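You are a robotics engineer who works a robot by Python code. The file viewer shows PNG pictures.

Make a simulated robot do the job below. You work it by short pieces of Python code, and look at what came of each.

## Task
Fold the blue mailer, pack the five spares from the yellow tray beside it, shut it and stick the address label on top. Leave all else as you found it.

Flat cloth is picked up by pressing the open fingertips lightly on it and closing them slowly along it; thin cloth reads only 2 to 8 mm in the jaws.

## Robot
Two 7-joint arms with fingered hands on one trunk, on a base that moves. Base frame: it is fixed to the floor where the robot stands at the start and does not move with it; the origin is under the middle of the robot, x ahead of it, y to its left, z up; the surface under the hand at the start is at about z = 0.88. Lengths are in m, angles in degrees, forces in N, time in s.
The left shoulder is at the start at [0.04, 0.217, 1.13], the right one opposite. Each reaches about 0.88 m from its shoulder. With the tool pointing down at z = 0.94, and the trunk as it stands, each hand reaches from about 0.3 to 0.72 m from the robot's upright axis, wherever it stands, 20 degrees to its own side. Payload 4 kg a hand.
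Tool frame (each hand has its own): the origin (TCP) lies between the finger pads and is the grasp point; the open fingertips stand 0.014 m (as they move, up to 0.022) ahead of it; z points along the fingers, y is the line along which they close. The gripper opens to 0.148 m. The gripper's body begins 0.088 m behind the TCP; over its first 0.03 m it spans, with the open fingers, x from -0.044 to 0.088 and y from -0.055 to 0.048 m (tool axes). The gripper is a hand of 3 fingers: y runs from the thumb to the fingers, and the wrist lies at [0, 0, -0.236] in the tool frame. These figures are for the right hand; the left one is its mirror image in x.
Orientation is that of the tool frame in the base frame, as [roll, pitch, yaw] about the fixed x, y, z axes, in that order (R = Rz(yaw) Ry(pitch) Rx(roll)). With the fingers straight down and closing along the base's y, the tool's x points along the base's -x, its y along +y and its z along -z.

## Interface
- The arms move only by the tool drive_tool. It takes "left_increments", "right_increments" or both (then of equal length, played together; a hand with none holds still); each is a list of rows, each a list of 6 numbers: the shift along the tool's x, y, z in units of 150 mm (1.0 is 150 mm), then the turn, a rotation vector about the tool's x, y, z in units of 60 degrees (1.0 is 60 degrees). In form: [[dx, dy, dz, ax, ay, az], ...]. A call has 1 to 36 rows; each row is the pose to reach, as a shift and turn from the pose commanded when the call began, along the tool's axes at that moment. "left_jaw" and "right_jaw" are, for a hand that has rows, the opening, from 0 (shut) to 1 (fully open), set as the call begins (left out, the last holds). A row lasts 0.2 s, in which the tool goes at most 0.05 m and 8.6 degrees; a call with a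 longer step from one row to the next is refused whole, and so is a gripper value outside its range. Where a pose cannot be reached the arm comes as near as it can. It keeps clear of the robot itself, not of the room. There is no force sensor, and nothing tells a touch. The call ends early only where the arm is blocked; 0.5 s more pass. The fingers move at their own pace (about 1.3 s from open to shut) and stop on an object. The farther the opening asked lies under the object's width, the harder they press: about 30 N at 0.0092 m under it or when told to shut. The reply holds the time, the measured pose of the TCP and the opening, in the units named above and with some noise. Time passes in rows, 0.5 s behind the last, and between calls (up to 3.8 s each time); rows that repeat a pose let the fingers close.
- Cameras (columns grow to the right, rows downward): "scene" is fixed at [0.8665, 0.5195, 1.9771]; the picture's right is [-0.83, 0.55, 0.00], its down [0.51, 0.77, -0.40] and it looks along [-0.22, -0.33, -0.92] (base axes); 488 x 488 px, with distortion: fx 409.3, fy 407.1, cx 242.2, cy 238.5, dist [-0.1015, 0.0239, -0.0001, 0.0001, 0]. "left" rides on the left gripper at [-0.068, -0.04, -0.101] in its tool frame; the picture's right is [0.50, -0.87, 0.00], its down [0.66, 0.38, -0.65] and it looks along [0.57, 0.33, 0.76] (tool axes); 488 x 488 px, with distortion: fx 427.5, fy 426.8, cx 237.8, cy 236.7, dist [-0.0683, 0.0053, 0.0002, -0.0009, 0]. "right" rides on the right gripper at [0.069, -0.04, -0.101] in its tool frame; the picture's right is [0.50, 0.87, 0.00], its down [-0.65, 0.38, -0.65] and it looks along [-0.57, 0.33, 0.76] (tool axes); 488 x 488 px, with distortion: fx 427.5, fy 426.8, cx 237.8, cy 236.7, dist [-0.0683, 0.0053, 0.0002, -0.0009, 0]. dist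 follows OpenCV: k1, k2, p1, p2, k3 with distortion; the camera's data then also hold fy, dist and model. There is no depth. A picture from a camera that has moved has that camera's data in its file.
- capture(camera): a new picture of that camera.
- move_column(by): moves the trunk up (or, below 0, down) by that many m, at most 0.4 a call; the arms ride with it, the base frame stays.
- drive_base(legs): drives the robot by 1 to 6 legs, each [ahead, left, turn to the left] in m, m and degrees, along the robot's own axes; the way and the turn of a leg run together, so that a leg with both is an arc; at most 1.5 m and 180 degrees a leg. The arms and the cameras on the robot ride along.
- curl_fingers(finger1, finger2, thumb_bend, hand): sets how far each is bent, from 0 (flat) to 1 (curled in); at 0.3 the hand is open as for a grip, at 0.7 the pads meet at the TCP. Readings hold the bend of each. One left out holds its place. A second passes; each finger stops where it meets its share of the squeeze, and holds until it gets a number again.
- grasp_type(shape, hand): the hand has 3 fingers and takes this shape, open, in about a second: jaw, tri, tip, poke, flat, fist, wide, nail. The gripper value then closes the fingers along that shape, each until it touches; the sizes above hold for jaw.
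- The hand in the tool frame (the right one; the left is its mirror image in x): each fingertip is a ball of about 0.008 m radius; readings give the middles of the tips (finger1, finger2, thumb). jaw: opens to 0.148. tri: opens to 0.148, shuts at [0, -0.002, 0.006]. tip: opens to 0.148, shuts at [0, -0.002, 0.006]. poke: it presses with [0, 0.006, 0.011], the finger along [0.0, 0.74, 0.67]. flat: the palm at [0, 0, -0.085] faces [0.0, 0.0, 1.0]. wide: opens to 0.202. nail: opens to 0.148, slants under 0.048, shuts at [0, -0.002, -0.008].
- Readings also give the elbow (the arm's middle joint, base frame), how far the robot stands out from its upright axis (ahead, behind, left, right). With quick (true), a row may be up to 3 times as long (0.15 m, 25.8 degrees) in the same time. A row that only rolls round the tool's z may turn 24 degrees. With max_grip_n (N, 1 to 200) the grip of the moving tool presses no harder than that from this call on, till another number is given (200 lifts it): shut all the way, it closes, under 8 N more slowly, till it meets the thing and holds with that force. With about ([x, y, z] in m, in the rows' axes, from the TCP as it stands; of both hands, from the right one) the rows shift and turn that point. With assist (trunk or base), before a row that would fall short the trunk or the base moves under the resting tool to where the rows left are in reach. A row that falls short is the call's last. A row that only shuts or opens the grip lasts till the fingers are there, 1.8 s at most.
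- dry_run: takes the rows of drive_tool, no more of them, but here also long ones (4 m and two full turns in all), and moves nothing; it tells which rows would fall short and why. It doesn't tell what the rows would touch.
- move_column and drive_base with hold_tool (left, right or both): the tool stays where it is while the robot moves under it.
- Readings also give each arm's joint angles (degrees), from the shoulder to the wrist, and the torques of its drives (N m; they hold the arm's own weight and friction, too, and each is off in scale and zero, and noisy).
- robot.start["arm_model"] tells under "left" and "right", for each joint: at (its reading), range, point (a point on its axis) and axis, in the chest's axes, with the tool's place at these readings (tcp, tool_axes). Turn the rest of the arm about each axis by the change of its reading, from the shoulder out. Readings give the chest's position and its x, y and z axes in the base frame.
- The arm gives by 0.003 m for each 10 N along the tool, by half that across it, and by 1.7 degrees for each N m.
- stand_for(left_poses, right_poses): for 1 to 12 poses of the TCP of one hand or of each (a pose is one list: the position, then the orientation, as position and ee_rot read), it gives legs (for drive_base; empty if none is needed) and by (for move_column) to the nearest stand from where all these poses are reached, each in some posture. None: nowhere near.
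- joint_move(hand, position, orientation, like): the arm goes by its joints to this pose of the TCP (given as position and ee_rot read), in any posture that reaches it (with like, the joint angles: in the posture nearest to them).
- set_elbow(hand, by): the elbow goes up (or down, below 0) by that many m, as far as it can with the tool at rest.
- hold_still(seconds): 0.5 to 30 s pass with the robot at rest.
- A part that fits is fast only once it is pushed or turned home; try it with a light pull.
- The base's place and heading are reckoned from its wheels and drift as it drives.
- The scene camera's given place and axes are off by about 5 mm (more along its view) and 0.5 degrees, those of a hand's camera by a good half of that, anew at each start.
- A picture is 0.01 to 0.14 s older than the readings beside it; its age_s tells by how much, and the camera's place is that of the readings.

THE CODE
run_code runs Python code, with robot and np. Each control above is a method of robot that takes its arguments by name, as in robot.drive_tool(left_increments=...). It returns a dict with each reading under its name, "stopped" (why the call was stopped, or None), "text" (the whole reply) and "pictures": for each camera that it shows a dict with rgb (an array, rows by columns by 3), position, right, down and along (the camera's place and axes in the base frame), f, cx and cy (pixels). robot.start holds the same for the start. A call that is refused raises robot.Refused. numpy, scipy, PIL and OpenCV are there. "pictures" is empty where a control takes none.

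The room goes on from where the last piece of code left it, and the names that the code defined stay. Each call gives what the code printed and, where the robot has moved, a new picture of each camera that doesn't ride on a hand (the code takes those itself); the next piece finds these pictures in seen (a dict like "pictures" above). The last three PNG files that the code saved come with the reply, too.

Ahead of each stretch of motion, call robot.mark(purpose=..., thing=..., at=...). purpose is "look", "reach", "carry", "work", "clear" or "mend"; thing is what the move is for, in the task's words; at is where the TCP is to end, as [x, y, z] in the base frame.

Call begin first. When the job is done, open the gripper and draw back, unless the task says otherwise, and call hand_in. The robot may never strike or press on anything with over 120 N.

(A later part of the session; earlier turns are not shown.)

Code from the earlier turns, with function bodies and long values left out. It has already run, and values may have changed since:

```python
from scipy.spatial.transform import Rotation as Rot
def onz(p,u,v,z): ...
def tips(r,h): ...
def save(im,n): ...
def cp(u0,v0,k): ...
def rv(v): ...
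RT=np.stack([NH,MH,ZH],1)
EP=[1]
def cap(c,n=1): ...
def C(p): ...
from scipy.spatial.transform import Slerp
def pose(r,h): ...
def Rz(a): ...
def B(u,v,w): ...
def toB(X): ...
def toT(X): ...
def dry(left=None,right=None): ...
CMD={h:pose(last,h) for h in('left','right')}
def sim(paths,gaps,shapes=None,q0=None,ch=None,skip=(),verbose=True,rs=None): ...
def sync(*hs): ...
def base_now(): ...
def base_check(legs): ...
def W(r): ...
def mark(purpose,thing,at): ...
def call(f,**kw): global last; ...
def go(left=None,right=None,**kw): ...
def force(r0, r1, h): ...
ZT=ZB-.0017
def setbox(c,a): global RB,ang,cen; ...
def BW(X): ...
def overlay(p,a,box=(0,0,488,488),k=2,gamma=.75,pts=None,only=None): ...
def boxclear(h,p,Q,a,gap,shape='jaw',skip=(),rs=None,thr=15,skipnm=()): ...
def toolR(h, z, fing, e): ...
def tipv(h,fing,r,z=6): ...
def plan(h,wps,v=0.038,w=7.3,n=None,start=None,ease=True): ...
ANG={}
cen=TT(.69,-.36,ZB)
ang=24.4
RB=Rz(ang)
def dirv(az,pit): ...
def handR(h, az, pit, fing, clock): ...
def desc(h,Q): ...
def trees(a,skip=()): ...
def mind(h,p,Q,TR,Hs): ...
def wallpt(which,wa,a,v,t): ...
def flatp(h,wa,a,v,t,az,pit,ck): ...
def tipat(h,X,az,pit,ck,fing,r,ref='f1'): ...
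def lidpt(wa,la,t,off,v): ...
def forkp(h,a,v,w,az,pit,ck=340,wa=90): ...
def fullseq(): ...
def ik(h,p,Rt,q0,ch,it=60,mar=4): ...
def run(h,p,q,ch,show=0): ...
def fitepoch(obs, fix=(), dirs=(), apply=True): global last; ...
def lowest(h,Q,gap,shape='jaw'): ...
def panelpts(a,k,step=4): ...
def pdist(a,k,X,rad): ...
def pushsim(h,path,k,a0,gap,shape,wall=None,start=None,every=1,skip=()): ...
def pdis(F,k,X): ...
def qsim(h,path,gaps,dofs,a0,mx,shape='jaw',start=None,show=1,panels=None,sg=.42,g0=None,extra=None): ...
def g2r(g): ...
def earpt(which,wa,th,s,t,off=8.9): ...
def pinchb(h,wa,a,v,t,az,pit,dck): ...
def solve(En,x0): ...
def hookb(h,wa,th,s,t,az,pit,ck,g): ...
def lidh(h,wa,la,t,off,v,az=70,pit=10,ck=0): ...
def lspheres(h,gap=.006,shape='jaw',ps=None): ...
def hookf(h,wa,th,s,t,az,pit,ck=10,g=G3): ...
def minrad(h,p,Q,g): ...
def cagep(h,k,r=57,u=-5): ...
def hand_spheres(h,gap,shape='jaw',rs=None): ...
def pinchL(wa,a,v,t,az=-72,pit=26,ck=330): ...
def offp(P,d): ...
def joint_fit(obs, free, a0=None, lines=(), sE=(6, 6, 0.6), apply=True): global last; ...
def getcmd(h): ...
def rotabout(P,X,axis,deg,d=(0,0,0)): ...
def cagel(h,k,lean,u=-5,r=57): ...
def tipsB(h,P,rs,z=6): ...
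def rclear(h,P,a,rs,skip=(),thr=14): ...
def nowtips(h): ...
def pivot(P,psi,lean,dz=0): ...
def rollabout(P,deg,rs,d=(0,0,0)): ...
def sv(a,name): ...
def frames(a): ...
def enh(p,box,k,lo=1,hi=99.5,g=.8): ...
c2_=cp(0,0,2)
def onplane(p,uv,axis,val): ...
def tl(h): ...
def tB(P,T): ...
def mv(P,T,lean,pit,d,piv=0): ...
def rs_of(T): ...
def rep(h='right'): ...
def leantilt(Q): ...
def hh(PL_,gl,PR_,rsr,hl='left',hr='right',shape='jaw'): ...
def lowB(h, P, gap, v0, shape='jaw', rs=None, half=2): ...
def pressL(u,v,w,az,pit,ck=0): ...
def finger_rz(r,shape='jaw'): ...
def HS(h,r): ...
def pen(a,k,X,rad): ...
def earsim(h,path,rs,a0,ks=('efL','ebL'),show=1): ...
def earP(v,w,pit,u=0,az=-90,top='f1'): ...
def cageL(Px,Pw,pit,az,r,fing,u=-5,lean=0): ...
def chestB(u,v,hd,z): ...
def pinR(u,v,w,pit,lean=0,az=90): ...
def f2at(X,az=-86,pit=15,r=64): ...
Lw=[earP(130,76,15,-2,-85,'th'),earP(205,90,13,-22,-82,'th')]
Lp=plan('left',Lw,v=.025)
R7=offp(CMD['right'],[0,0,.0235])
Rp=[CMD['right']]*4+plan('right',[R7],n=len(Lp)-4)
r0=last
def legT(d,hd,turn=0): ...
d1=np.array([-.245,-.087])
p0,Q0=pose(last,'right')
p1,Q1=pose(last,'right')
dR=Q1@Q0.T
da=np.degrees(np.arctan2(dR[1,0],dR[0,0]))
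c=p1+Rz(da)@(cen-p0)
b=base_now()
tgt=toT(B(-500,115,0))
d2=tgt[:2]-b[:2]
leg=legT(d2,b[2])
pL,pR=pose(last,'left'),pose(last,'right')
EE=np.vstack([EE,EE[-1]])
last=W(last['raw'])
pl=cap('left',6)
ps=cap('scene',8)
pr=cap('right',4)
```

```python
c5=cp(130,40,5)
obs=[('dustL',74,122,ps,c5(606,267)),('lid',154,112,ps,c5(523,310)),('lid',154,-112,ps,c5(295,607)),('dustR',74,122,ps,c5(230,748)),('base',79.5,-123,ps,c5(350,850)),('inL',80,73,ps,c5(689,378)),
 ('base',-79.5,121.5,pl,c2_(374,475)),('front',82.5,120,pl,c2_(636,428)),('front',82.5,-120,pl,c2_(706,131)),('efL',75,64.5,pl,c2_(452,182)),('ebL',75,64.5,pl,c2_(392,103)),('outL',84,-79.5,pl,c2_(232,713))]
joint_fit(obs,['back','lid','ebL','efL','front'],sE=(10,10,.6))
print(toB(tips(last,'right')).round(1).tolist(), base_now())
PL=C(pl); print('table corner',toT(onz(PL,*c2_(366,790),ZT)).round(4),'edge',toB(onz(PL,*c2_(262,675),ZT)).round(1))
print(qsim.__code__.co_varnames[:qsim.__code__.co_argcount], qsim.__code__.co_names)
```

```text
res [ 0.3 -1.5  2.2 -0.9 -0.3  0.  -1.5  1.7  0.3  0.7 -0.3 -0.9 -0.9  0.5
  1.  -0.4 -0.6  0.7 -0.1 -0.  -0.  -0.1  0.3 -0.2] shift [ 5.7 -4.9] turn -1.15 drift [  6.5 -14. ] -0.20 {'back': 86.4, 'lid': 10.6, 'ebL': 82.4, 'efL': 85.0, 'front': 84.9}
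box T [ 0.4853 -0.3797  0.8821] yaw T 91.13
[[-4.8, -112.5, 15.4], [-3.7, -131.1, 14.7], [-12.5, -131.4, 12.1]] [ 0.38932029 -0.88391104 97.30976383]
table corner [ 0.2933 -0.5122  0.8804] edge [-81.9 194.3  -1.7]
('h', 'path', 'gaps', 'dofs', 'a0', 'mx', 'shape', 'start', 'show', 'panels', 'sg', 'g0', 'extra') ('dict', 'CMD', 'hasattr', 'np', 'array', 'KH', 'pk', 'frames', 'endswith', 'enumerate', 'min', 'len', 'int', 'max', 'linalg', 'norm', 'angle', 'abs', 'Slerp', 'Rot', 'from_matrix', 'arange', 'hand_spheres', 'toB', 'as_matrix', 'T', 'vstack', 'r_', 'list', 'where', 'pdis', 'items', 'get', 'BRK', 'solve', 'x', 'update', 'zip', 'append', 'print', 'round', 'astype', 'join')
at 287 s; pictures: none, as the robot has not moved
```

```python
def cageT(Px,Pw,pit,tw=12,r=57,u=0):
    z=dirv(-90,pit); e=dirv(-90,pit-90); Q=toolR('left',z,'th',e)
    Rt=rv(RB@e*np.radians(tw)); Q2=Rt@Q
    if (RB.T@Q2[:,2])[0]<0: Q2=Rt.T@Q
    back=r*.866*np.sin(np.radians(tw))*np.cos(np.radians(pit))
    mid=np.array([u,123-Px+back,Pw]); m=(tipv('left','f1',r)+tipv('left','f2',r))/2
    return BW(mid)-Q2@m,Q2
CK3=[(-150,-99,3),(-147,-55,3),(-130,-15,3),(-102,20,3),(-64,43,4),(-30,52,12),(-9,54,24),(-8.5,54,40),(-8.5,55,58),(-8.5,55,75),(-8.5,54,84)]
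keys=[cageT(*k) for k in CK3]
for k,P_ in zip(CK3,keys): print(k,tipsB('left',P_,[57]*3).tolist(),desc('left',P_[1]))
path=plan('left',keys[1:],v=.022,w=6,start=keys[0]); print(len(path))
A0=dict(ANG,outL=0,inL=0,skL=0)
try: res=qsim('left',path,[.098]*len(path),['outL','inL'],A0,{'outL':0,'inL':0},start=keys[0],show=1)
except Exception as e: import traceback; traceback.print_exc()
```

```text
(-150, -99, 3) [[48.3, 293.5, -98.5], [-48.3, 273.0, -99.5], [0.0, 278.8, -13.6]] (-78, 3, {'th': 1, 'f1': 241, 'f2': 121})
(-147, -55, 3) [[48.3, 290.5, -54.5], [-48.3, 270.0, -55.5], [0.0, 275.8, 30.4]] (-78, 3, {'th': 1, 'f1': 241, 'f2': 121})
(-130, -15, 3) [[48.3, 273.5, -14.5], [-48.3, 253.0, -15.5], [0.0, 258.8, 70.4]] (-78, 3, {'th': 1, 'f1': 241, 'f2': 121})
(-102, 20, 3) [[48.3, 245.5, 20.5], [-48.3, 225.0, 19.5], [-0.0, 230.8, 105.4]] (-78, 3, {'th': 1, 'f1': 241, 'f2': 121})
(-64, 43, 4) [[48.3, 207.5, 43.7], [-48.3, 187.0, 42.3], [0.0, 191.3, 128.3]] (-78, 4, {'th': 1, 'f1': 241, 'f2': 121})
(-30, 52, 12) [[48.3, 173.1, 54.1], [-48.3, 153.0, 49.9], [-0.0, 145.3, 135.6]] (-78, 12, {'th': 3, 'f1': 243, 'f2': 123})
(-9, 54, 24) [[48.3, 150.8, 58.2], [-48.3, 132.0, 49.8], [0.0, 106.6, 132.1]] (-77, 23, {'th': 5, 'f1': 245, 'f2': 125})
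(-8.5, 54, 40) [[48.3, 147.2, 60.6], [-48.3, 131.5, 47.4], [0.0, 84.4, 119.5]] (-74, 39, {'th': 10, 'f1': 250, 'f2': 130})
(-8.5, 55, 58) [[48.3, 142.4, 63.7], [-48.3, 131.5, 46.3], [-0.0, 64.4, 100.3]] (-68, 56, {'th': 18, 'f1': 258, 'f2': 138})
(-8.5, 55, 75) [[48.3, 136.8, 64.9], [-48.3, 131.5, 45.1], [-0.0, 51.6, 77.1]] (-51, 71, {'th': 38, 'f1': 278, 'f2': 158})
(-8.5, 54, 84) [[48.3, 133.6, 64.2], [-48.3, 131.5, 43.8], [-0.0, 47.5, 62.9]] (-26, 77, {'th': 63, 'f1': 303, 'f2': 183})
26
0 [ -1 287 -60] {'outL': 4, 'inL': 0} th>inL(79,-3)0.2N | low -110
1 [ -1 286 -41] {'outL': 10, 'inL': 1} th>inL(79,-3)0.3N | low -91
2 [ -1 284 -22] {'outL': 17, 'inL': 1} th>inL(72,-2)0.3N | low -72
3 [ -1 277  -4] {'outL': 23, 'inL': 2} th>inL(71,-2)0.4N | low -54
4 [ -1 268  13] {'outL': 30, 'inL': 2} thtip>inL(62,-0)0.3N | low -37
5 [ -1 257  30] {'outL': 37, 'inL': 3} thtip>inL(61,-0)0.4N | low -20
6 [ -1 244  44] {'outL': 44, 'inL': 4} thtip>inL(60,-0)0.4N | low -5
7 [ -1 230  57] {'outL': 51, 'inL': 6} thtip>inL(58,-0)0.5N | low 8
8 [ -1 213  67] {'outL': 57, 'inL': 10} thtip>inL(56,-0)0.5N | low 20
9 [ -1 195  74] {'outL': 64, 'inL': 13} thtip>inL(53,-0)0.6N | low 33
10 [ -1 175  79] {'outL': 72, 'inL': 18} thtip>inL(49,-0)0.6N | low 39
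11 [ -1 158  81] {'outL': 79, 'inL': 21} thtip>inL(46,-0)0.7N | low 41
12 [ -1 144  82] {'outL': 82, 'inL': 16} f2tip>outL(51,-49)4.1N th>inL(49,-2)27.5N | low 41
13 [ -1 135  82] {'outL': 88, 'inL': 2} f2tip>efL(36,46)1.6N f2tip>outL(50,-49)5.4N th>inL(55,-5)28.8N | low 41
14 [ -1 131  82] {'outL': 89, 'inL': 2} f2tip>efL(35,46)3.6N f2tip>outL(49,-49)5.0N th>inL(57,-6)28.6N | low 41
15 [ -1 128  81] {'outL': 90, 'inL': 3} f2tip>efL(35,45)2.9N f2tip>outL(48,-49)3.5N th>inL(59,-8)30.7N | low 40
16 [ -1 126  80] {'outL': 89, 'inL': 0} f2tip>efL(35,44)2.1N f2tip>outL(47,-49)3.5N th>inL(67,-11)21.7N | low 39
17 [ -1 123  78] {'outL': 89, 'inL': 0} f2tip>efL(35,44)2.1N f2tip>outL(47,-49)3.2N th>inL(67,-13)21.8N | low 38
18 [ -1 120  77] {'outL': 89, 'inL': 0} f2tip>efL(35,43)2.0N f2tip>outL(46,-49)2.8N th>inL(67,-15)22.1N | low 38
19 [ -1 117  76] {'outL': 90, 'inL': 0} f2tip>efL(35,43)1.9N f2tip>outL(46,-49)2.5N th>inL(68,-16)22.6N | low 38
20 [ -1 114  74] {'outL': 89, 'inL': 3} f2tip>efL(35,43)1.7N f2tip>outL(46,-49)2.8N th>inL(70,-18)26.8N | low 38
21 [ -1 112  72] {'outL': 88, 'inL': 7} f2tip>efL(35,43)1.7N f2tip>outL(46,-49)5.5N body>inL(88,-24)34.6N | low 37
22 [ -1 110  70] {'outL': 88, 'inL': 16} f2tip>efL(35,42)1.6N f2tip>outL(45,-49)7.4N body>inL(87,-24)34.3N | low 37
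23 [ -1 107  67] {'outL': 90, 'inL': 26} f2tip>efL(35,42)1.6N f2tip>outL(45,-49)2.1N th>inL(70,-18)24.8N | low 37
24 [ -1 106  64] {'outL': 88, 'inL': 31} f2tip>efL(35,41)2.3N f2>outL(51,-52)9.3N body>inL(87,-24)32.9N | low 36
25 [ -1 105  63] {'outL': 89, 'inL': 34} f2tip>efL(35,41)2.8N f1>ebL(37,70)1.0N f2>outL(51,-52)9.6N body>inL(86,-24)32.8N | low 36
at 287 s; pictures: none, as the robot has not moved
```

```python
from scipy.optimize import minimize as mnz
def flapsim(path,rs,a0=(0,0),mx0=(0,0),show=1,sub=6,start=None,r0=None):
    # planar: outer wall 84 + (strip, inner 83); spheres must stay on the outer side
    x=np.array(a0,float); mx=np.array(mx0,float); prev=start or path[0]; rp=r0 or rs[0]; out=[]
    def geo(x):
        o,i=np.radians(x); d=lambda t:np.array([np.cos(t),np.sin(t)]); A=np.array([123.,0]); Bq=A+84*d(o); Cq=Bq+7*d(o+i/2); return A,Bq,Cq,Cq+83*d(o+i)
    def gaps(x,X,rad):
        A,Bq,Cq,D=geo(x); g=[]
        for p,q,hw in((A,Bq,79.5),(Bq,Cq,76),(Cq,D,75)):
            L=np.linalg.norm(q-p); e=(q-p)/L; n=np.array([e[1],-e[0]]); Y=X[:,1:]-p; s=Y@e; hh_=Y@n; ds=np.maximum(0,np.maximum(-s,s-L)); du=np.maximum(0,np.abs(X[:,0])-hw)
            lat=np.hypot(ds,du); dist=np.where((lat==0)&(hh_>-14),hh_,np.hypot(lat,hh_)); g.append(dist-rad-1.3)
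        return np.array(g)
    for i,(P_,r) in enumerate(zip(path,rs)):
        sl=Slerp([0,1],Rot.from_matrix([prev[1],P_[1]]))
        for t in np.arange(1,sub+1)/sub:
            Pt=(prev[0]+t*(P_[0]-prev[0]),sl(t).as_matrix()); Hs,nm=HS('left',rp+t*(r-rp)); X=tB(Pt,Hs[:,:3]); rad=Hs[:,3]*1000
            En=lambda y: ((y-.53*np.maximum(mx,y))**2).sum()*.002+(np.minimum(gaps(y,X,rad),0)**2).sum()*3+max(0,y[0]-91.5)**2*10+((y-x)**2).sum()*.002
            x=mnz(En,x,method='Nelder-Mead',options=dict(xatol=.05,fatol=1e-3,initial_simplex=[x,x+[1,0],x+[0,1]])).x; mx=np.maximum(mx,x)
        g=gaps(x,X,rad); A,Bq,Cq,D=geo(x); prev=P_; rp=r
        c=[(['out','top','in'][k],nm[g[k].argmin()],round(g[k].min(),1),round(np.linalg.norm(X[g[k].argmin(),1:]-(A,Bq,Cq)[k]))) for k in range(3) if g[k].min()<1]
        a=dict(ANG,outL=x[0],inL=x[1],efL=90,ebL=90)
        if i%show==0: print(i,toB(P_[0]).round(),'r%.0f'%r,x.round(0),c,'|',boxclear('left',*P_,a,.05,'jaw',('outL','inL','topL','efL','ebL'),[r]*3,12))
        out.append(x.copy())
    return x,mx
x,mx=flapsim(path,[57]*len(path),start=keys[0])
```

```text
0 [ -1. 287. -60.] r57 [3. 2.] [('in', 'th', np.float64(0.0), 87)] | 
1 [ -1. 286. -41.] r57 [8. 4.] [('in', 'th', np.float64(-0.0), 79)] | 
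2 [ -1. 284. -22.] r57 [14.  6.] [('in', 'th', np.float64(-0.0), 73)] | 
3 [ -1. 277.  -4.] r57 [21.  6.] [('in', 'thtip', np.float64(-0.0), 64)] | 
4 [ -1. 268.  13.] r57 [26. 11.] [('in', 'thtip', np.float64(-0.0), 62)] | 
5 [ -1. 257.  30.] r57 [32. 14.] [('in', 'thtip', np.float64(-0.0), 61)] | 
6 [ -1. 244.  44.] r57 [38. 17.] [('in', 'thtip', np.float64(-0.0), 61)] | 
7 [ -1. 230.  57.] r57 [45. 19.] [('in', 'thtip', np.float64(-0.0), 59)] | 
8 [ -1. 213.  67.] r57 [54. 16.] [('in', 'thtip', np.float64(-0.0), 56)] | 
9 [ -1. 195.  74.] r57 [62. 18.] [('in', 'thtip', np.float64(-0.0), 53)] | 
10 [ -1. 175.  79.] r57 [72. 17.] [('in', 'thtip', np.float64(-0.0), 49)] | 
11 [ -1. 158.  81.] r57 [81. 18.] [('in', 'thtip', np.float64(-0.0), 46)] | 
12 [ -1. 144.  82.] r57 [89. 18.] [('in', 'thtip', np.float64(-0.0), 43)] | 
13 [ -1. 135.  82.] r57 [90. 31.] [('out', 'f2tip', np.float64(0.0), 51), ('in', 'thtip', np.float64(-0.0), 44)] | 
14 [ -1. 131.  82.] r57 [92. 39.] [('out', 'f2tip', np.float64(-0.1), 50), ('in', 'thtip', np.float64(-0.0), 43)] | 
15 [ -1. 128.  81.] r57 [91. 49.] [('out', 'f2tip', np.float64(-0.0), 49), ('in', 'thtip', np.float64(-0.0), 43)] | 
16 [ -1. 126.  80.] r57 [91. 60.] [('out', 'f2tip', np.float64(-0.0), 48), ('in', 'thtip', np.float64(-0.0), 45)] | dustL:7cam
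17 [ -1. 123.  78.] r57 [91. 69.] [('out', 'f2tip', np.float64(-0.0), 48), ('in', 'thtip', np.float64(-0.0), 47)] | dustL:6cam
18 [ -1. 120.  77.] r57 [91. 77.] [('out', 'f2tip', np.float64(-0.0), 47), ('in', 'thtip', np.float64(-0.0), 49)] | dustL:5cam
19 [ -1. 117.  76.] r57 [91. 84.] [('out', 'f2tip', np.float64(-0.0), 47), ('in', 'thtip', np.float64(-0.0), 52)] | dustL:5cam
20 [ -1. 114.  74.] r57 [91. 91.] [('out', 'f2tip', np.float64(-0.0), 47), ('in', 'thtip', np.float64(-0.0), 55)] | dustL:5cam
21 [ -1. 112.  72.] r57 [91. 97.] [('out', 'f2tip', np.float64(-0.0), 47), ('in', 'thtip', np.float64(-0.0), 59)] | lid:7cam dustL:5cam
22 [ -1. 110.  70.] r57 [ 91. 103.] [('out', 'f2tip', np.float64(-0.0), 46), ('in', 'thtip', np.float64(-0.0), 63)] | lid:5cam dustL:5cam
23 [ -1. 107.  67.] r57 [ 91. 109.] [('out', 'f2tip', np.float64(-0.0), 46), ('in', 'thtip', np.float64(-0.0), 67)] | lid:6cam dustL:11cam
24 [ -1. 106.  64.] r57 [ 91. 114.] [('out', 'f2tip', np.float64(-0.0), 45), ('in', 'thtip', np.float64(0.0), 71)] | lid:6cam
25 [ -1. 105.  63.] r57 [ 91. 116.] [('out', 'f2tip', np.float64(-0.0), 45), ('in', 'thtip', np.float64(-0.0), 72)] | lid:6cam
at 287 s; pictures: none, as the robot has not moved
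```

```python
K0=cageT(-152,-102,3); Qk=K0[1]
w1=(B(-12,305,55),handR('left',-79,7,'th',0)); w2=(B(-2,333,-15),Qk); w3=(B(-1,326,-76),Qk)
Lp=plan('left',[w1,w2,w3,K0],v=.034)
Af=dict(ANG,outL=0,inL=0,skL=0)
for i,x in enumerate(Lp): print(i,toB(x[0]).round(),boxclear('left',*x,Af,.098,thr=22))
R8=offp(CMD['right'],[0,0,-.025]); Rp=plan('right',[R8],n=4)
q,_,_=sim({'left':Lp+path,'right':Rp},{'left':.098,'right':.012}); dry(left=Lp,right=Rp)
mark('reach','left side wall of the blue mailer',K0[0])
r0=last
go(left=Lp,right=Rp,max_grip_n=35)
print(toB(tips(last,'left')).round(1).tolist(),toB(tips(last,'right')).round(1).tolist(),force(r0,last,'right'))
cap('left',1); pl=cap('left',6); ps=cap('scene',8)
save(overlay(pl,Af,(0,0,488,488),2,.55,only=['inL','outL','front','efL']),'b.png')
save(overlay(ps,Af,(130,20,310,230),5,.7,only=['dustL','dustR','efL','inL','front'],pts=tips(last,'left')),'c.png')
```

```text
0 [-26. 219.  92.] 
1 [-22. 251.  85.] 
2 [-18. 279.  74.] 
3 [-14. 299.  60.] inL:21f2
4 [ -9. 315.  42.] inL:7f2tip
5 [ -4. 328.  14.] inL:16f2tip
6 [ -2. 333. -16.] 
7 [ -2. 331. -52.] inL:20thtip
8 [ -1. 326. -76.] inL:21thtip
9 [ -1. 305. -75.] inL:7th
10 [ -1. 290. -73.] inL:1th
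left 37 rows err 0.0000 q [  99.   10.  -93.   97. -121.   95.  -37.] elb [ 0.09 -0.52  1.18] wr [ 0.36 -0.44  1.17]
right 4 rows err 0.0001 q [  89.   53.  -92.  113.  119. -109.   56.] elb [ 0.84 -0.54  1.12] wr [ 0.6  -0.4   1.11]
   l-table 31 f2tip@18 | r-table -21 f1tip@3
DRY: ok
left B [  0.9 292.2 -74.5] err [ 2.1  2.5 -1.2] ang 0.3 gap 0.097 q [  32.   33.  -34.   67.  -72.   85. -121.] elbT [-0.04 -0.71  0.87]
right B [  -9.4 -127.8   13.4] err [-0.5 -1.3 20.5] ang 1.0 gap 0.0047 q [  91.   54.  -90.  113.  122. -111.   55.] elbT [ 0.84 -0.54  1.13]
[[50.5, 298.3, -103.6], [-45.7, 277.5, -102.5], [2.6, 283.5, -19.3]] [[-5.3, -113.8, 11.1], [-4.0, -133.4, 9.6], [-13.0, -132.7, 7.5]] [ -9.3 -11.   40.2]
at 291 s; pictures: scene, b.png, c.png
```

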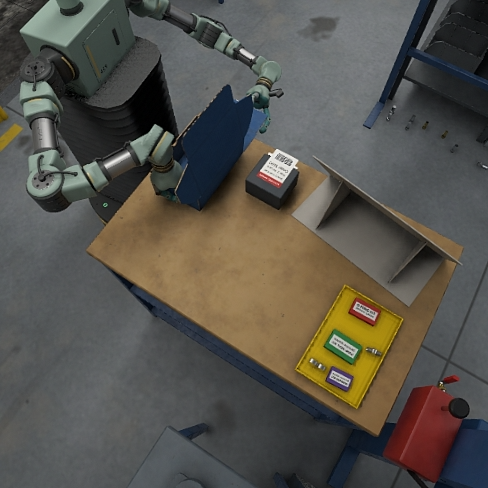

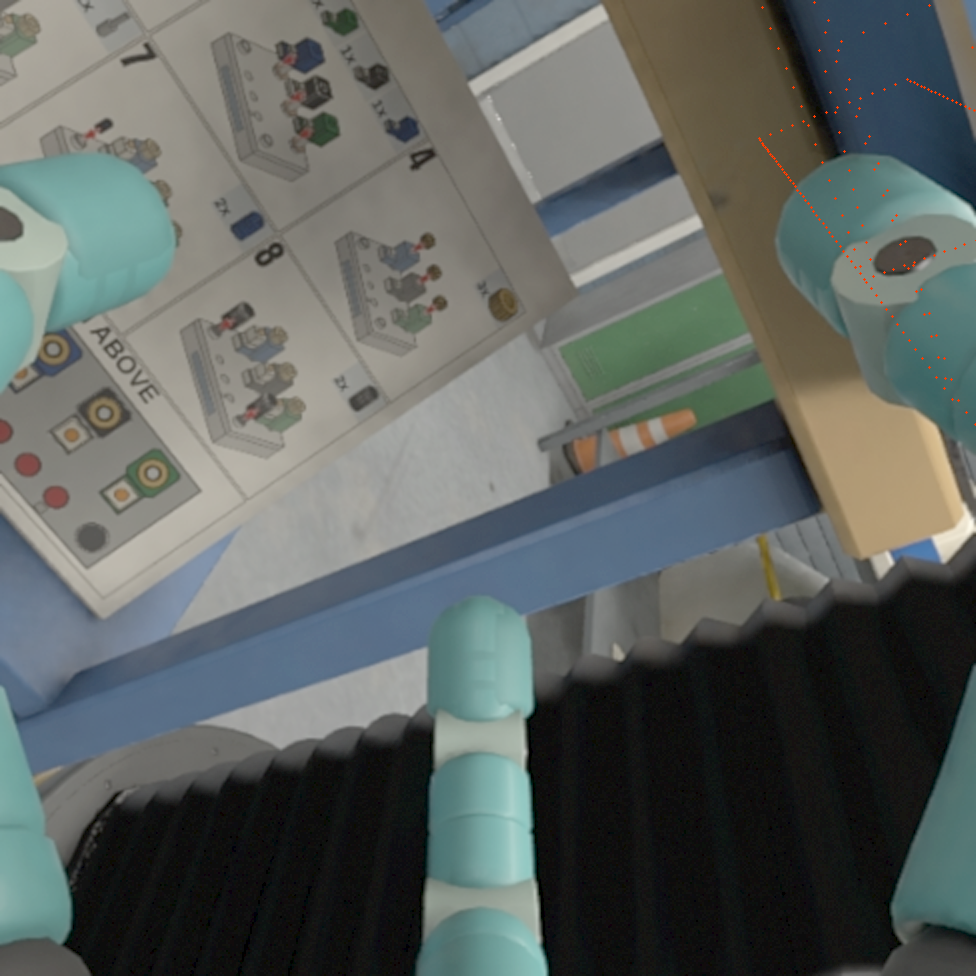

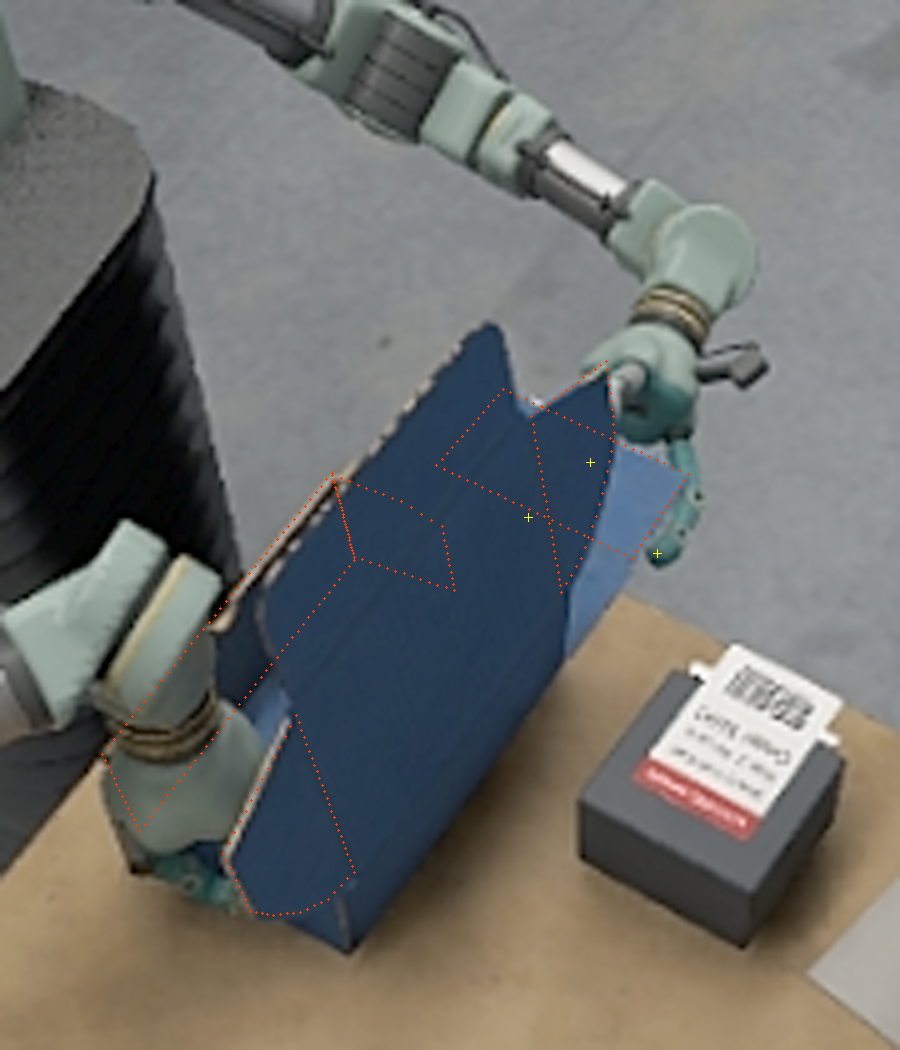

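```python
Lp=plan('left',keys[1:7],v=.026,w=6); print(len(Lp))
mark('work','left side wall of the blue mailer',Lp[-1][0])
r0=last
go(left=Lp)
print(toB(tips(last,'left')).round(1).tolist(),toB(tips(last,'right')).round(1).tolist(),force(r0,last,'left'))
cap('left',1); pl=cap('left',6); ps=cap('scene',8)
ANG.update(outL=90,inL=33,efL=90,ebL=90,skL=0)
save(overlay(pl,ANG,(0,0,488,488),2,.55,only=['inL','outL','front','topL']),'b.png')
save(overlay(ps,ANG,(130,40,290,230),5,.7,only=['dustL','dustR','inL','outL','front'],pts=tips(last,'left')),'c.png')
```

```text
13
left B [  0.2 138.2  81.2] err [ 1.5  3.1 -1.2] ang 0.6 gap 0.0985 q [  53.   32.  -48.  105. -103.   64.  -53.] elbT [-0.04 -0.63  0.95]
[[49.9, 154.4, 56.3], [-46.3, 134.4, 49.7], [1.9, 110.6, 129.8]] [[-5.2, -113.7, 11.1], [-4.0, -133.4, 9.6], [-12.9, -132.6, 7.5]] [-4.8  7.9  0.5]
at 294 s; pictures: scene, b.png, c.png
```

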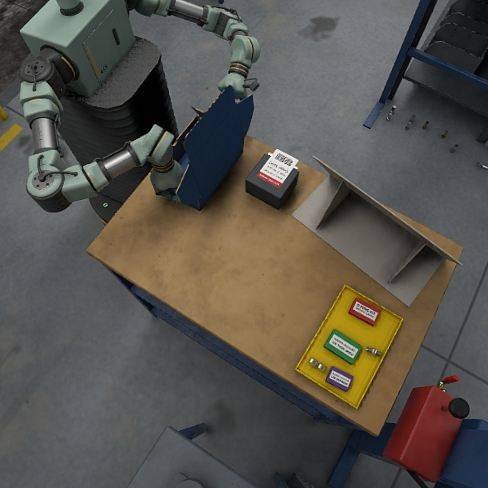

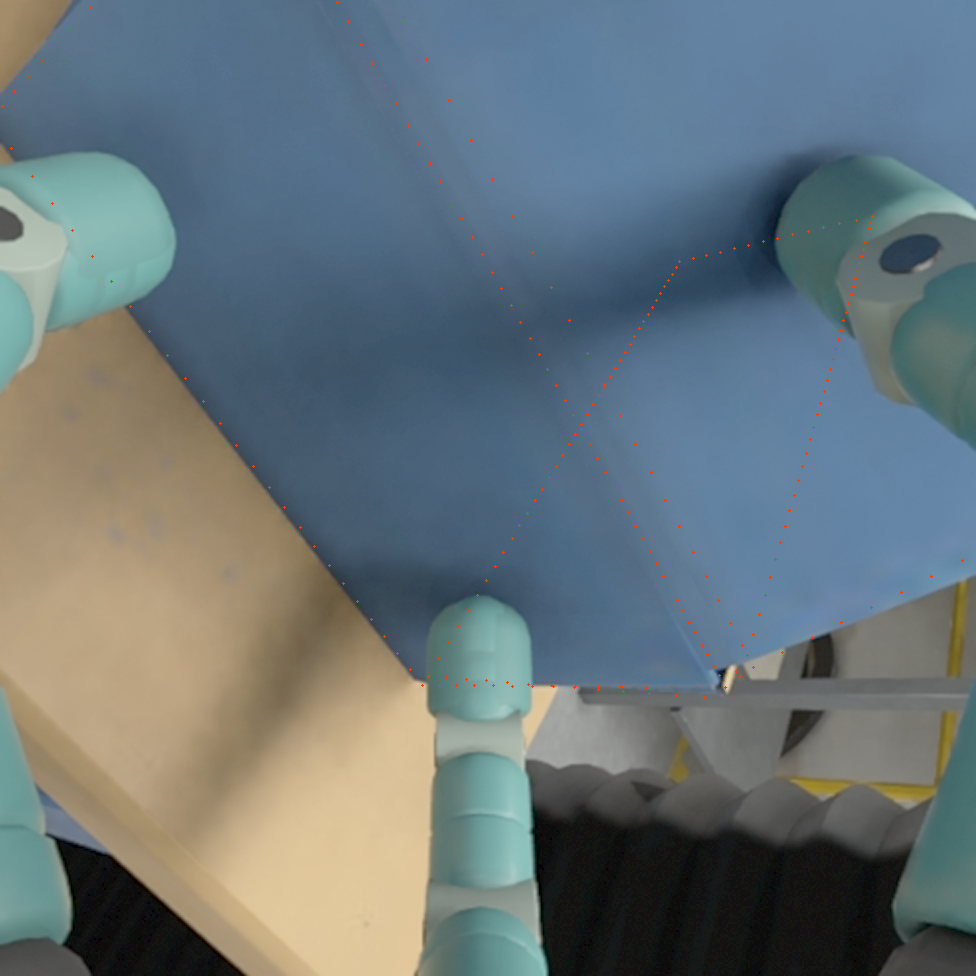

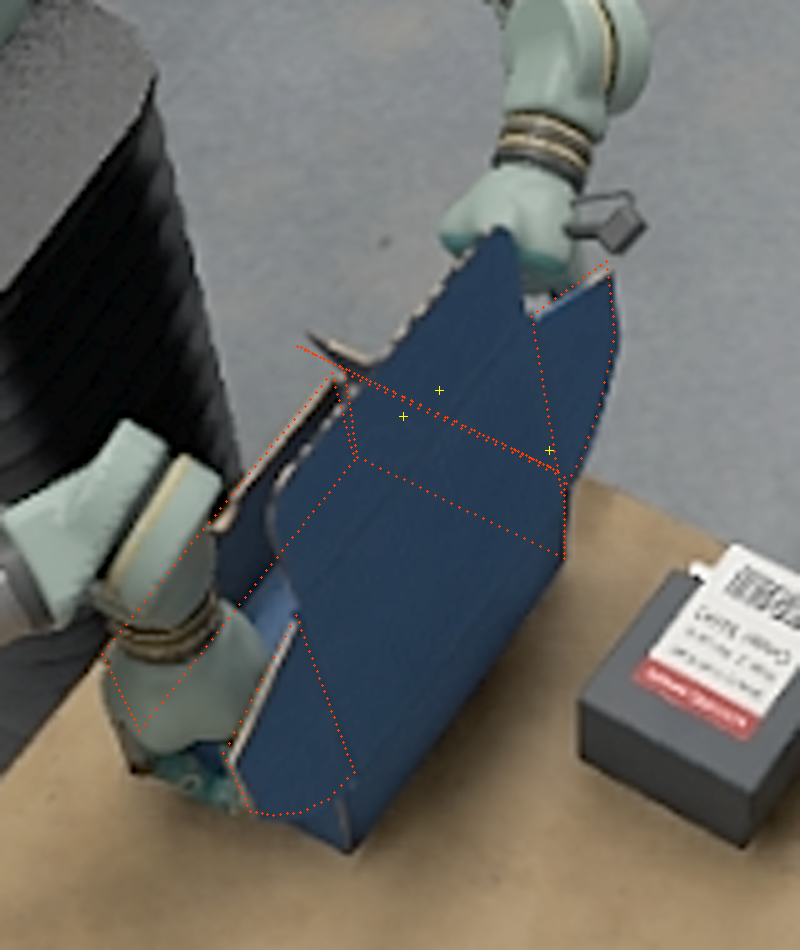

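```python
save(enh(pl,(335,315,395,365),16,1,99),'a.png')
PL=C(pl); print(toB(PL['position']).round(1))
print('foot',onplane(PL,c2_(413,680),2,-1).round(1),onplane(PL,c2_(130,310),2,-1).round(1),onplane(PL,c2_(3,97),2,-1).round(1))
print('top',onplane(PL,c2_(717,688),0,-79.5).round(1),onplane(PL,c2_(717,688),2,83.5).round(1),'front top',onplane(PL,c2_(727,690),2,82).round(1))
```

```text
[ 44.5 227.9 160.4]
foot [-76.9 123.7  -1. ] [ 36.1 123.   -1. ] [ 82.4 116.8  -1. ]
top [-79.5 123.3  82.4] [-77.7 124.9  83.5] front top [-83.8 120.2  82. ]
at 294 s; pictures: a.png
```

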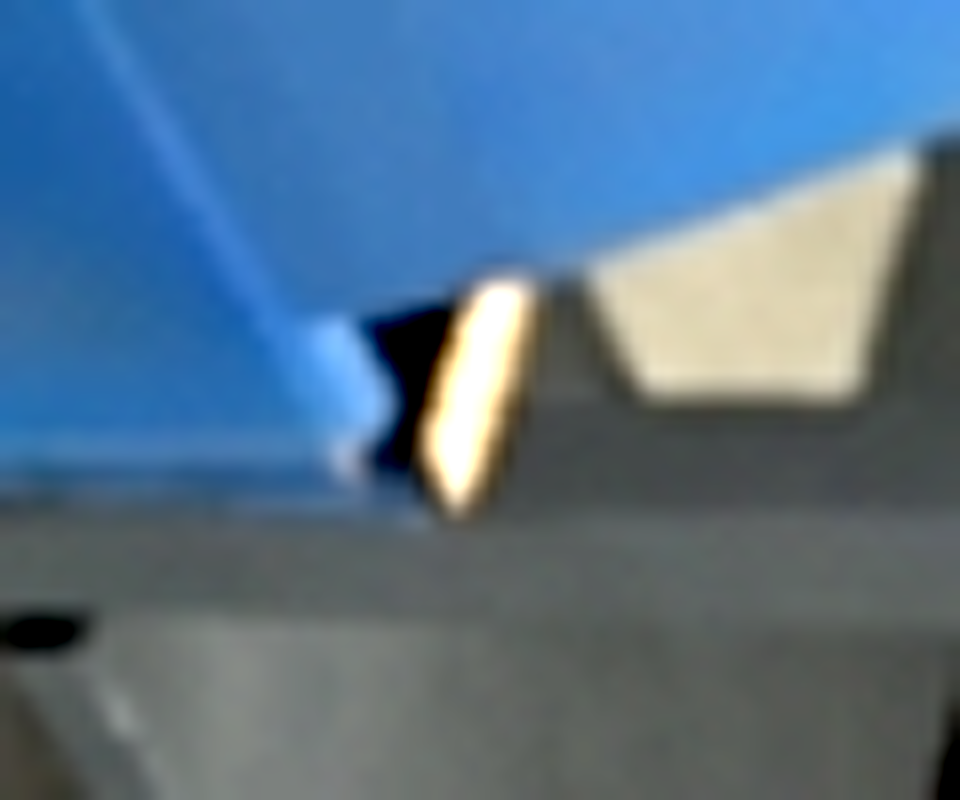

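```python
setbox(B(1.5,-1,0),ang)
Lp=plan('left',[cageT(-7.5,54,40,13),cageT(-7.5,55,56,14),cageT(-7.5,55,68,14)],w=6.5); print(len(Lp))
x,mx=flapsim(Lp,[57]*len(Lp),a0=(90,31),mx0=(90,31),start=CMD['left'],show=3)
mark('work','left inner wall of the blue mailer',Lp[-1][0])
r0=last
go(left=Lp)
print(toB(tips(last,'left')).round(1).tolist(),toB(tips(last,'right')).round(1).tolist(),force(r0,last,'left'),last['left_bend'])
cap('left',1); pl=cap('left',6); ps=cap('scene',8)
ANG.update(outL=91,inL=x[1])
save(overlay(pl,ANG,(0,0,488,488),2,.55,only=['inL','outL','front','topL']),'b.png')
save(overlay(ps,ANG,(130,40,290,230),5,.7,only=['dustL','dustR','inL','outL','front'],pts=tips(last,'left')),'c.png')
```

```text
box T [ 0.4862 -0.3782  0.8821] yaw T 91.13
9
0 [ -2. 134.  82.] r57 [91. 34.] [('in', 'thtip', np.float64(-0.0), 43)] | 
3 [ -1. 123.  79.] r57 [92. 65.] [('out', 'f2tip', np.float64(-0.6), 47), ('in', 'thtip', np.float64(-0.0), 45)] | dustL:8cam
6 [ -1. 115.  74.] r57 [92. 89.] [('out', 'f2tip', np.float64(-0.5), 45), ('in', 'thtip', np.float64(-0.0), 54)] | dustL:9cam
left B [ -0.6 111.9  69.8] err [ 0.8  1.2 -1.3] ang 0.6 gap 0.0985 q [  85.   20.  -77.  104. -129.   93.  -38.] elbT [ 0.03 -0.53  1.1 ]
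[[48.9, 141.5, 64.8], [-46.4, 130.5, 42.9], [0.0, 57.2, 86.5]] [[-6.8, -112.8, 11.0], [-5.5, -132.4, 9.5], [-13.6, -130.4, 7.2]] [-2.1 -1.6 -1.2] [0.43, 0.44, 0.44]
at 296 s; pictures: scene, b.png, c.png
```

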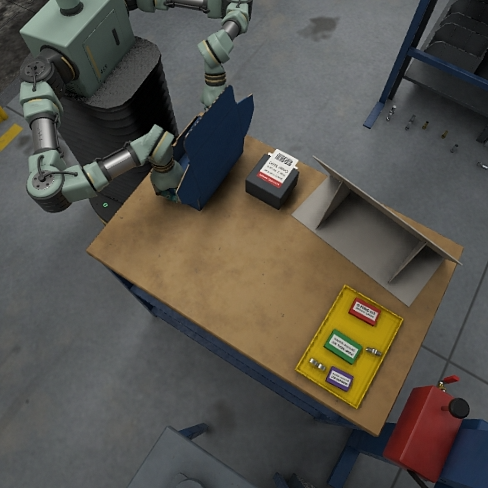

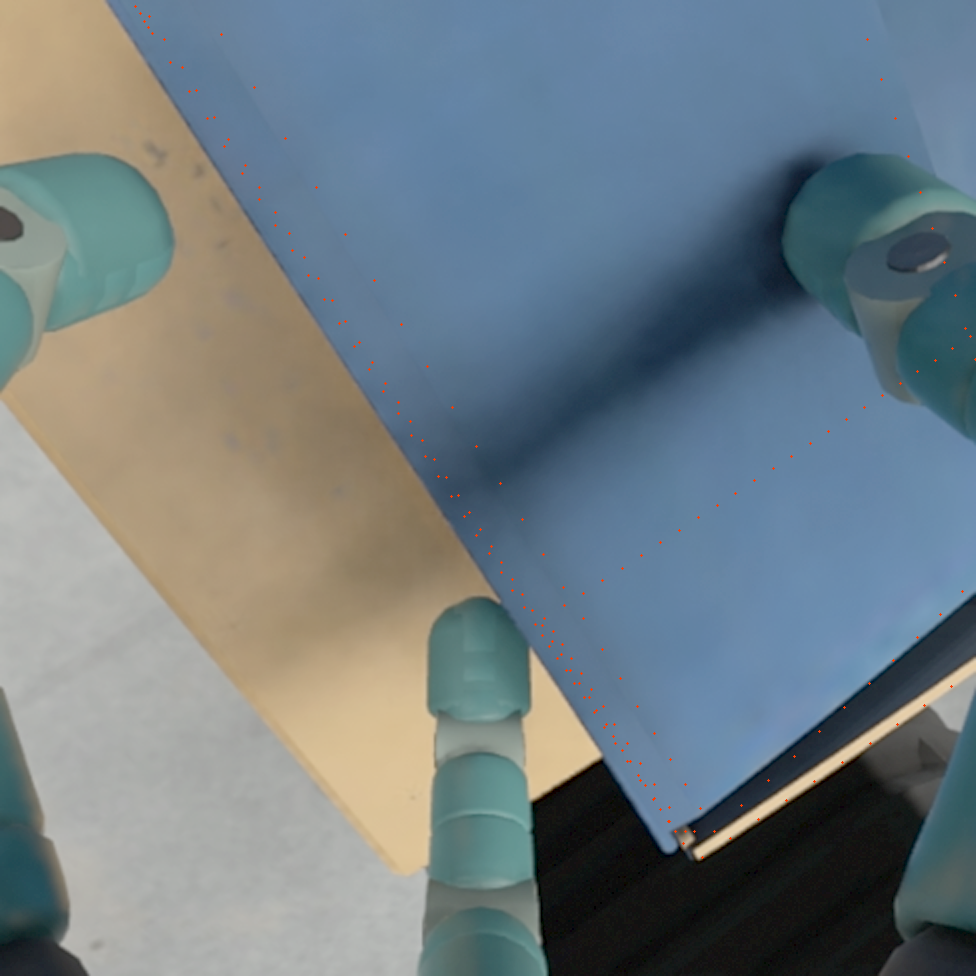

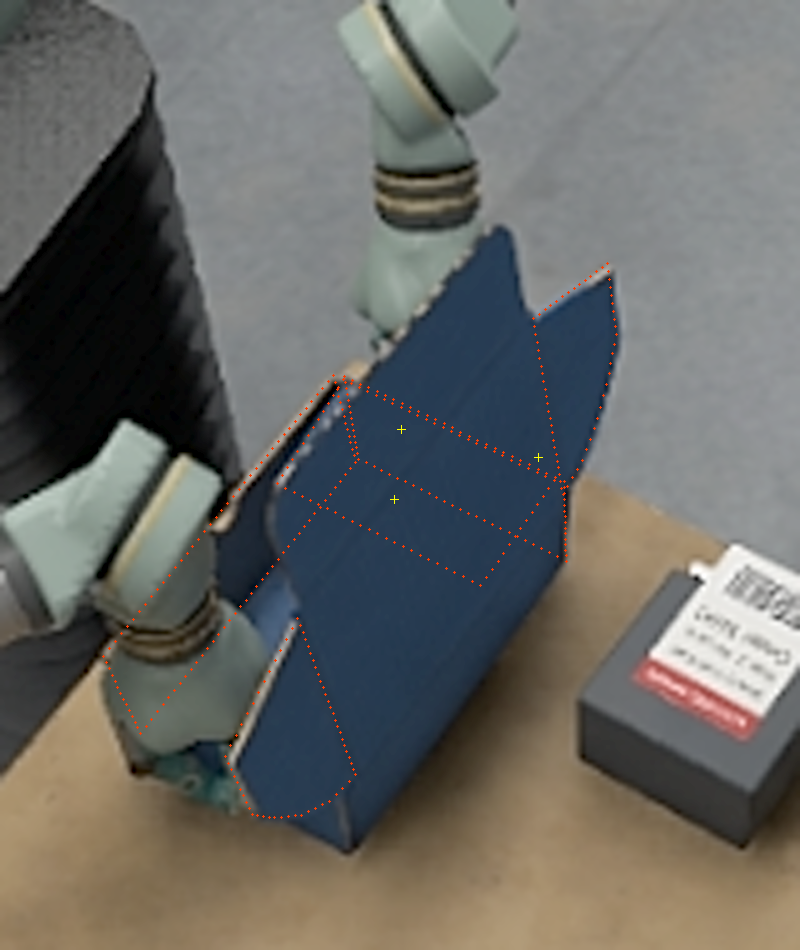

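```python
Ka=cageT(-7,52,83,14); La=plan('left',[Ka],n=3,ease=False)
Kb=cageT(-7,40,87,14,46); Kc=cageT(-7,30,88,14,32)
Lb=[Ka]+plan('left',[Kb,Kc],start=Ka,n=8)
x1,mx1=flapsim(La,[57]*3,a0=x,mx0=mx,start=CMD['left'],show=2)
flapsim(Lb,[50,45,40,35,32,30,28,26,24],a0=x1,mx0=mx1,start=Ka,r0=57,show=2)
mark('work','left inner wall of the blue mailer',Kc[0])
r0=last
go(left=La); print(force(r0,last,'left'))
go(left=Lb,left_jaw=0,max_grip_n=14)
print(toB(tips(last,'left')).round(1).tolist(),toB(tips(last,'right')).round(1).tolist(),force(r0,last,'left'),last['left_bend'])
cap('left',3); pl=cap('left',6); print(toB(nowtips('left')).round(1).tolist())
save(overlay(pl,dict(ANG,inL=165),(0,0,488,488),2,.55,only=['inL','outL','front','topL']),'b.png')
```

```text
0 [ -1. 108.  68.] r57 [ 92. 105.] [('out', 'f2tip', np.float64(-0.6), 43), ('in', 'thtip', np.float64(0.0), 63)] | lid:10cam dustL:11cam
2 [ -1. 104.  61.] r57 [ 92. 116.] [('out', 'f2tip', np.float64(-1.0), 41), ('in', 'thtip', np.float64(-0.0), 72)] | lid:11cam
0 [ -1. 104.  61.] r50 [ 93. 119.] [('out', 'f2tip', np.float64(-3.4), 42), ('in', 'thtip', np.float64(-0.0), 64)] | lid:11cam
2 [ -1. 105.  57.] r40 [ 95. 130.] [('out', 'f2tip', np.float64(-5.5), 41), ('in', 'thtip', np.float64(-0.0), 54)] | lid:11cam
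4 [ -1. 107.  50.] r32 [ 96. 144.] [('out', 'f2tip', np.float64(-6.4), 36), ('in', 'thtip', np.float64(-0.0), 51)] | 
6 [ -1. 110.  42.] r28 [ 95. 156.] [('out', 'f2tip', np.float64(-5.7), 30), ('in', 'thtip', np.float64(-0.0), 54)] | 
8 [ -1. 114.  36.] r24 [ 94. 165.] [('out', 'f2tip', np.float64(-4.5), 25), ('in', 'thtip', np.float64(-0.0), 57)] | 
left B [ -0.7 105.3  61.1] err [ 0.7  1.4 -0.1] ang 0.5 gap 0.0989 q [  93.   11.  -86.   98. -130.  102.  -39.] elbT [ 0.08 -0.51  1.15]
[-0.9 -0.5  0.6]
left B [ -0.8 114.1  35.1] err [ 0.6 -0.3 -1.3] ang 0.5 gap 0.0794 q [  93.    9.  -91.   97. -132.  103.  -39.] elbT [ 0.09 -0.51  1.15]
[[40.7, 138.0, 37.6], [-25.6, 129.6, 22.7], [0.9, 55.8, 32.7]] [[-6.8, -112.8, 11.0], [-5.5, -132.4, 9.5], [-13.6, -130.4, 7.2]] [-0.3 -1.2 -0.4] [0.48, 0.57, 0.45]
[[41.6, 139.5, 38.9], [-25.2, 130.7, 21.9], [0.4, 57.2, 32.9]]
at 300 s; pictures: scene, b.png
```

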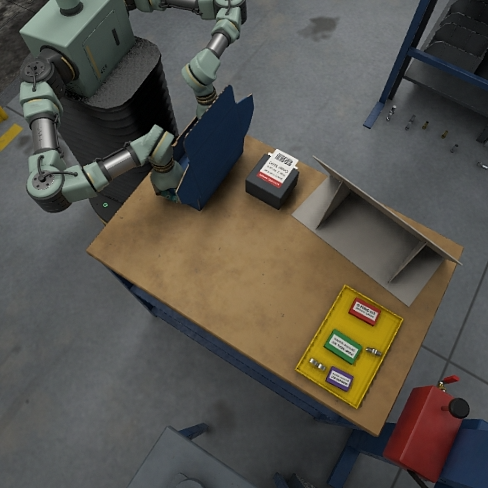

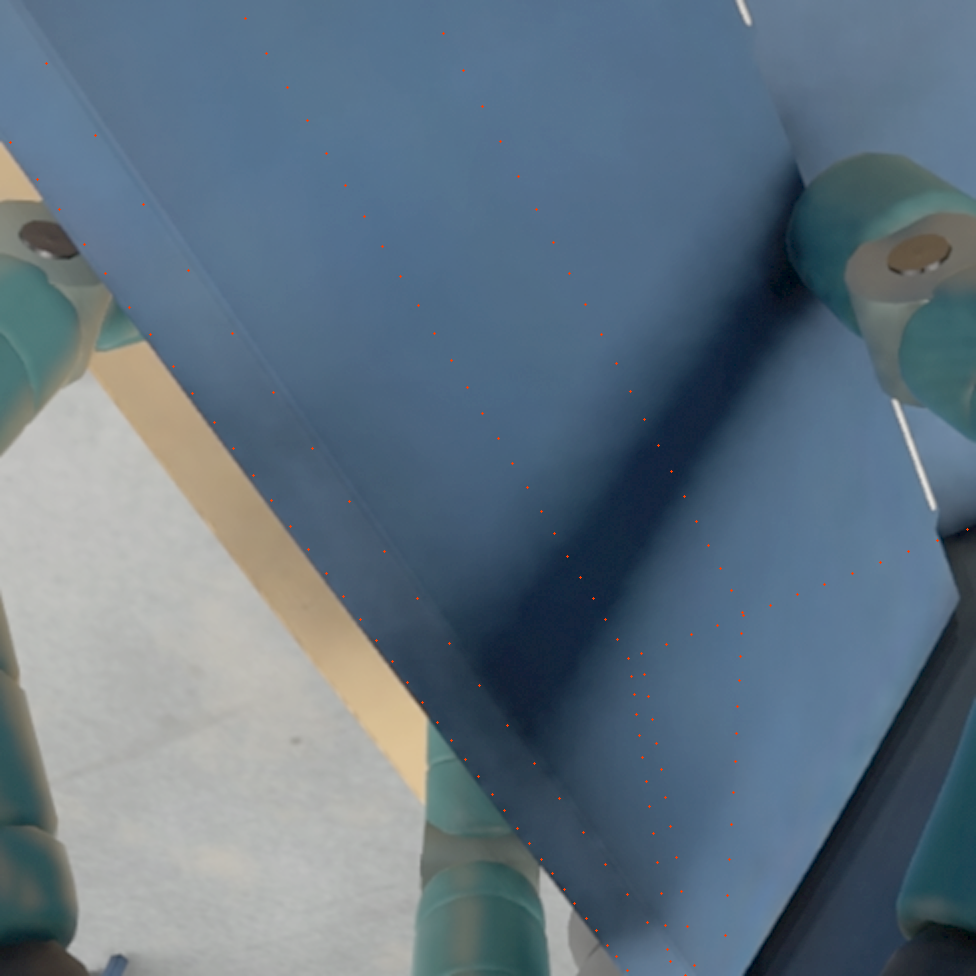

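```python
Kd=offp(CMD['left'],RB@np.array([0,0,5])/1000)
r0=last
go(left=plan('left',[Kd],n=3)+[Kd]*3,left_jaw=0,max_grip_n=40)
print(toB(tips(last,'left')).round(1).tolist(),toB(tips(last,'right')).round(1).tolist(),force(r0,last,'left'),last['left_bend'])
cap('left',3); pl=cap('left',6); print(toB(nowtips('left')).round(1).tolist())
save(overlay(pl,dict(ANG,inL=165),(0,0,488,488),2,.55,only=['inL','outL','front','topL']),'b.png')
```

```text
left B [ -2.8 115.6  39.2] err [-1.3  1.1 -2.2] ang 0.1 gap 0.0713 q [  94.    9.  -91.   97. -132.  103.  -40.] elbT [ 0.09 -0.51  1.15]
[[38.6, 139.6, 41.7], [-19.3, 129.4, 25.5], [-1.8, 56.5, 36.2]] [[-6.8, -112.8, 11.0], [-5.5, -132.4, 9.5], [-13.6, -130.4, 7.2]] [-2.5  3.6 -2.7] [0.48, 0.61, 0.45]
[[41.6, 139.5, 43.9], [-16.2, 128.7, 26.9], [-0.0, 56.3, 37.9]]
at 302 s; pictures: scene, b.png
```

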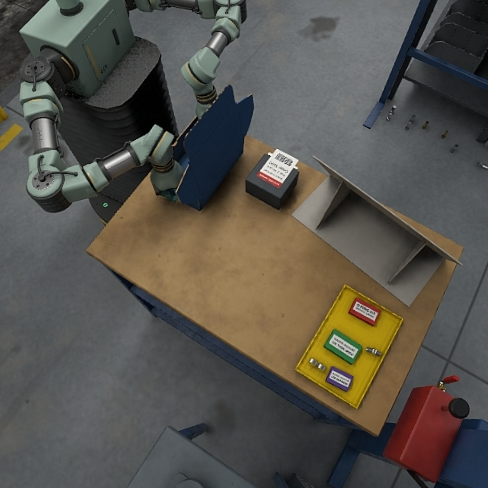

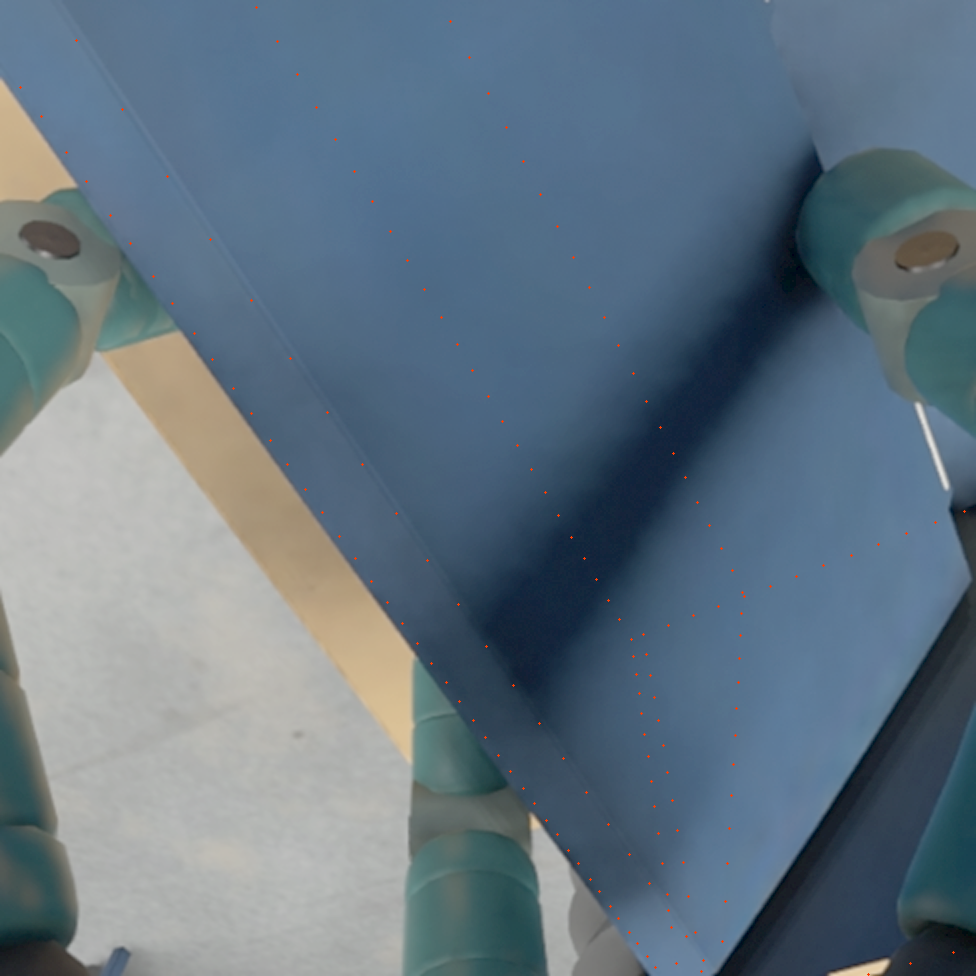

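```python
r0=last
call('curl_fingers',thumb_bend=.68,finger2=.59,hand='left')
print(toB(tips(last,'left')).round(1).tolist(),force(r0,last,'left'),last['left_bend'],toB(pose(last,'left')[0]).round(1))
cap('left',3); pl=cap('left',6); print(toB(nowtips('left')).round(1).tolist())
save(overlay(pl,dict(ANG,inL=165),(0,0,488,488),2,.55,only=['inL','outL','front','topL']),'b.png')
```

```text
[[39.8, 137.7, 43.1], [-15.7, 127.6, 27.2], [-0.2, 75.6, 35.3]] [ 1.3 -3.   0.2] [0.48, 0.61, 0.55] [ -1.7 113.7  40.6]
[[41.6, 139.5, 43.9], [-14.5, 130.1, 25.9], [0.7, 76.9, 34.9]]
at 304 s; pictures: scene, b.png
```

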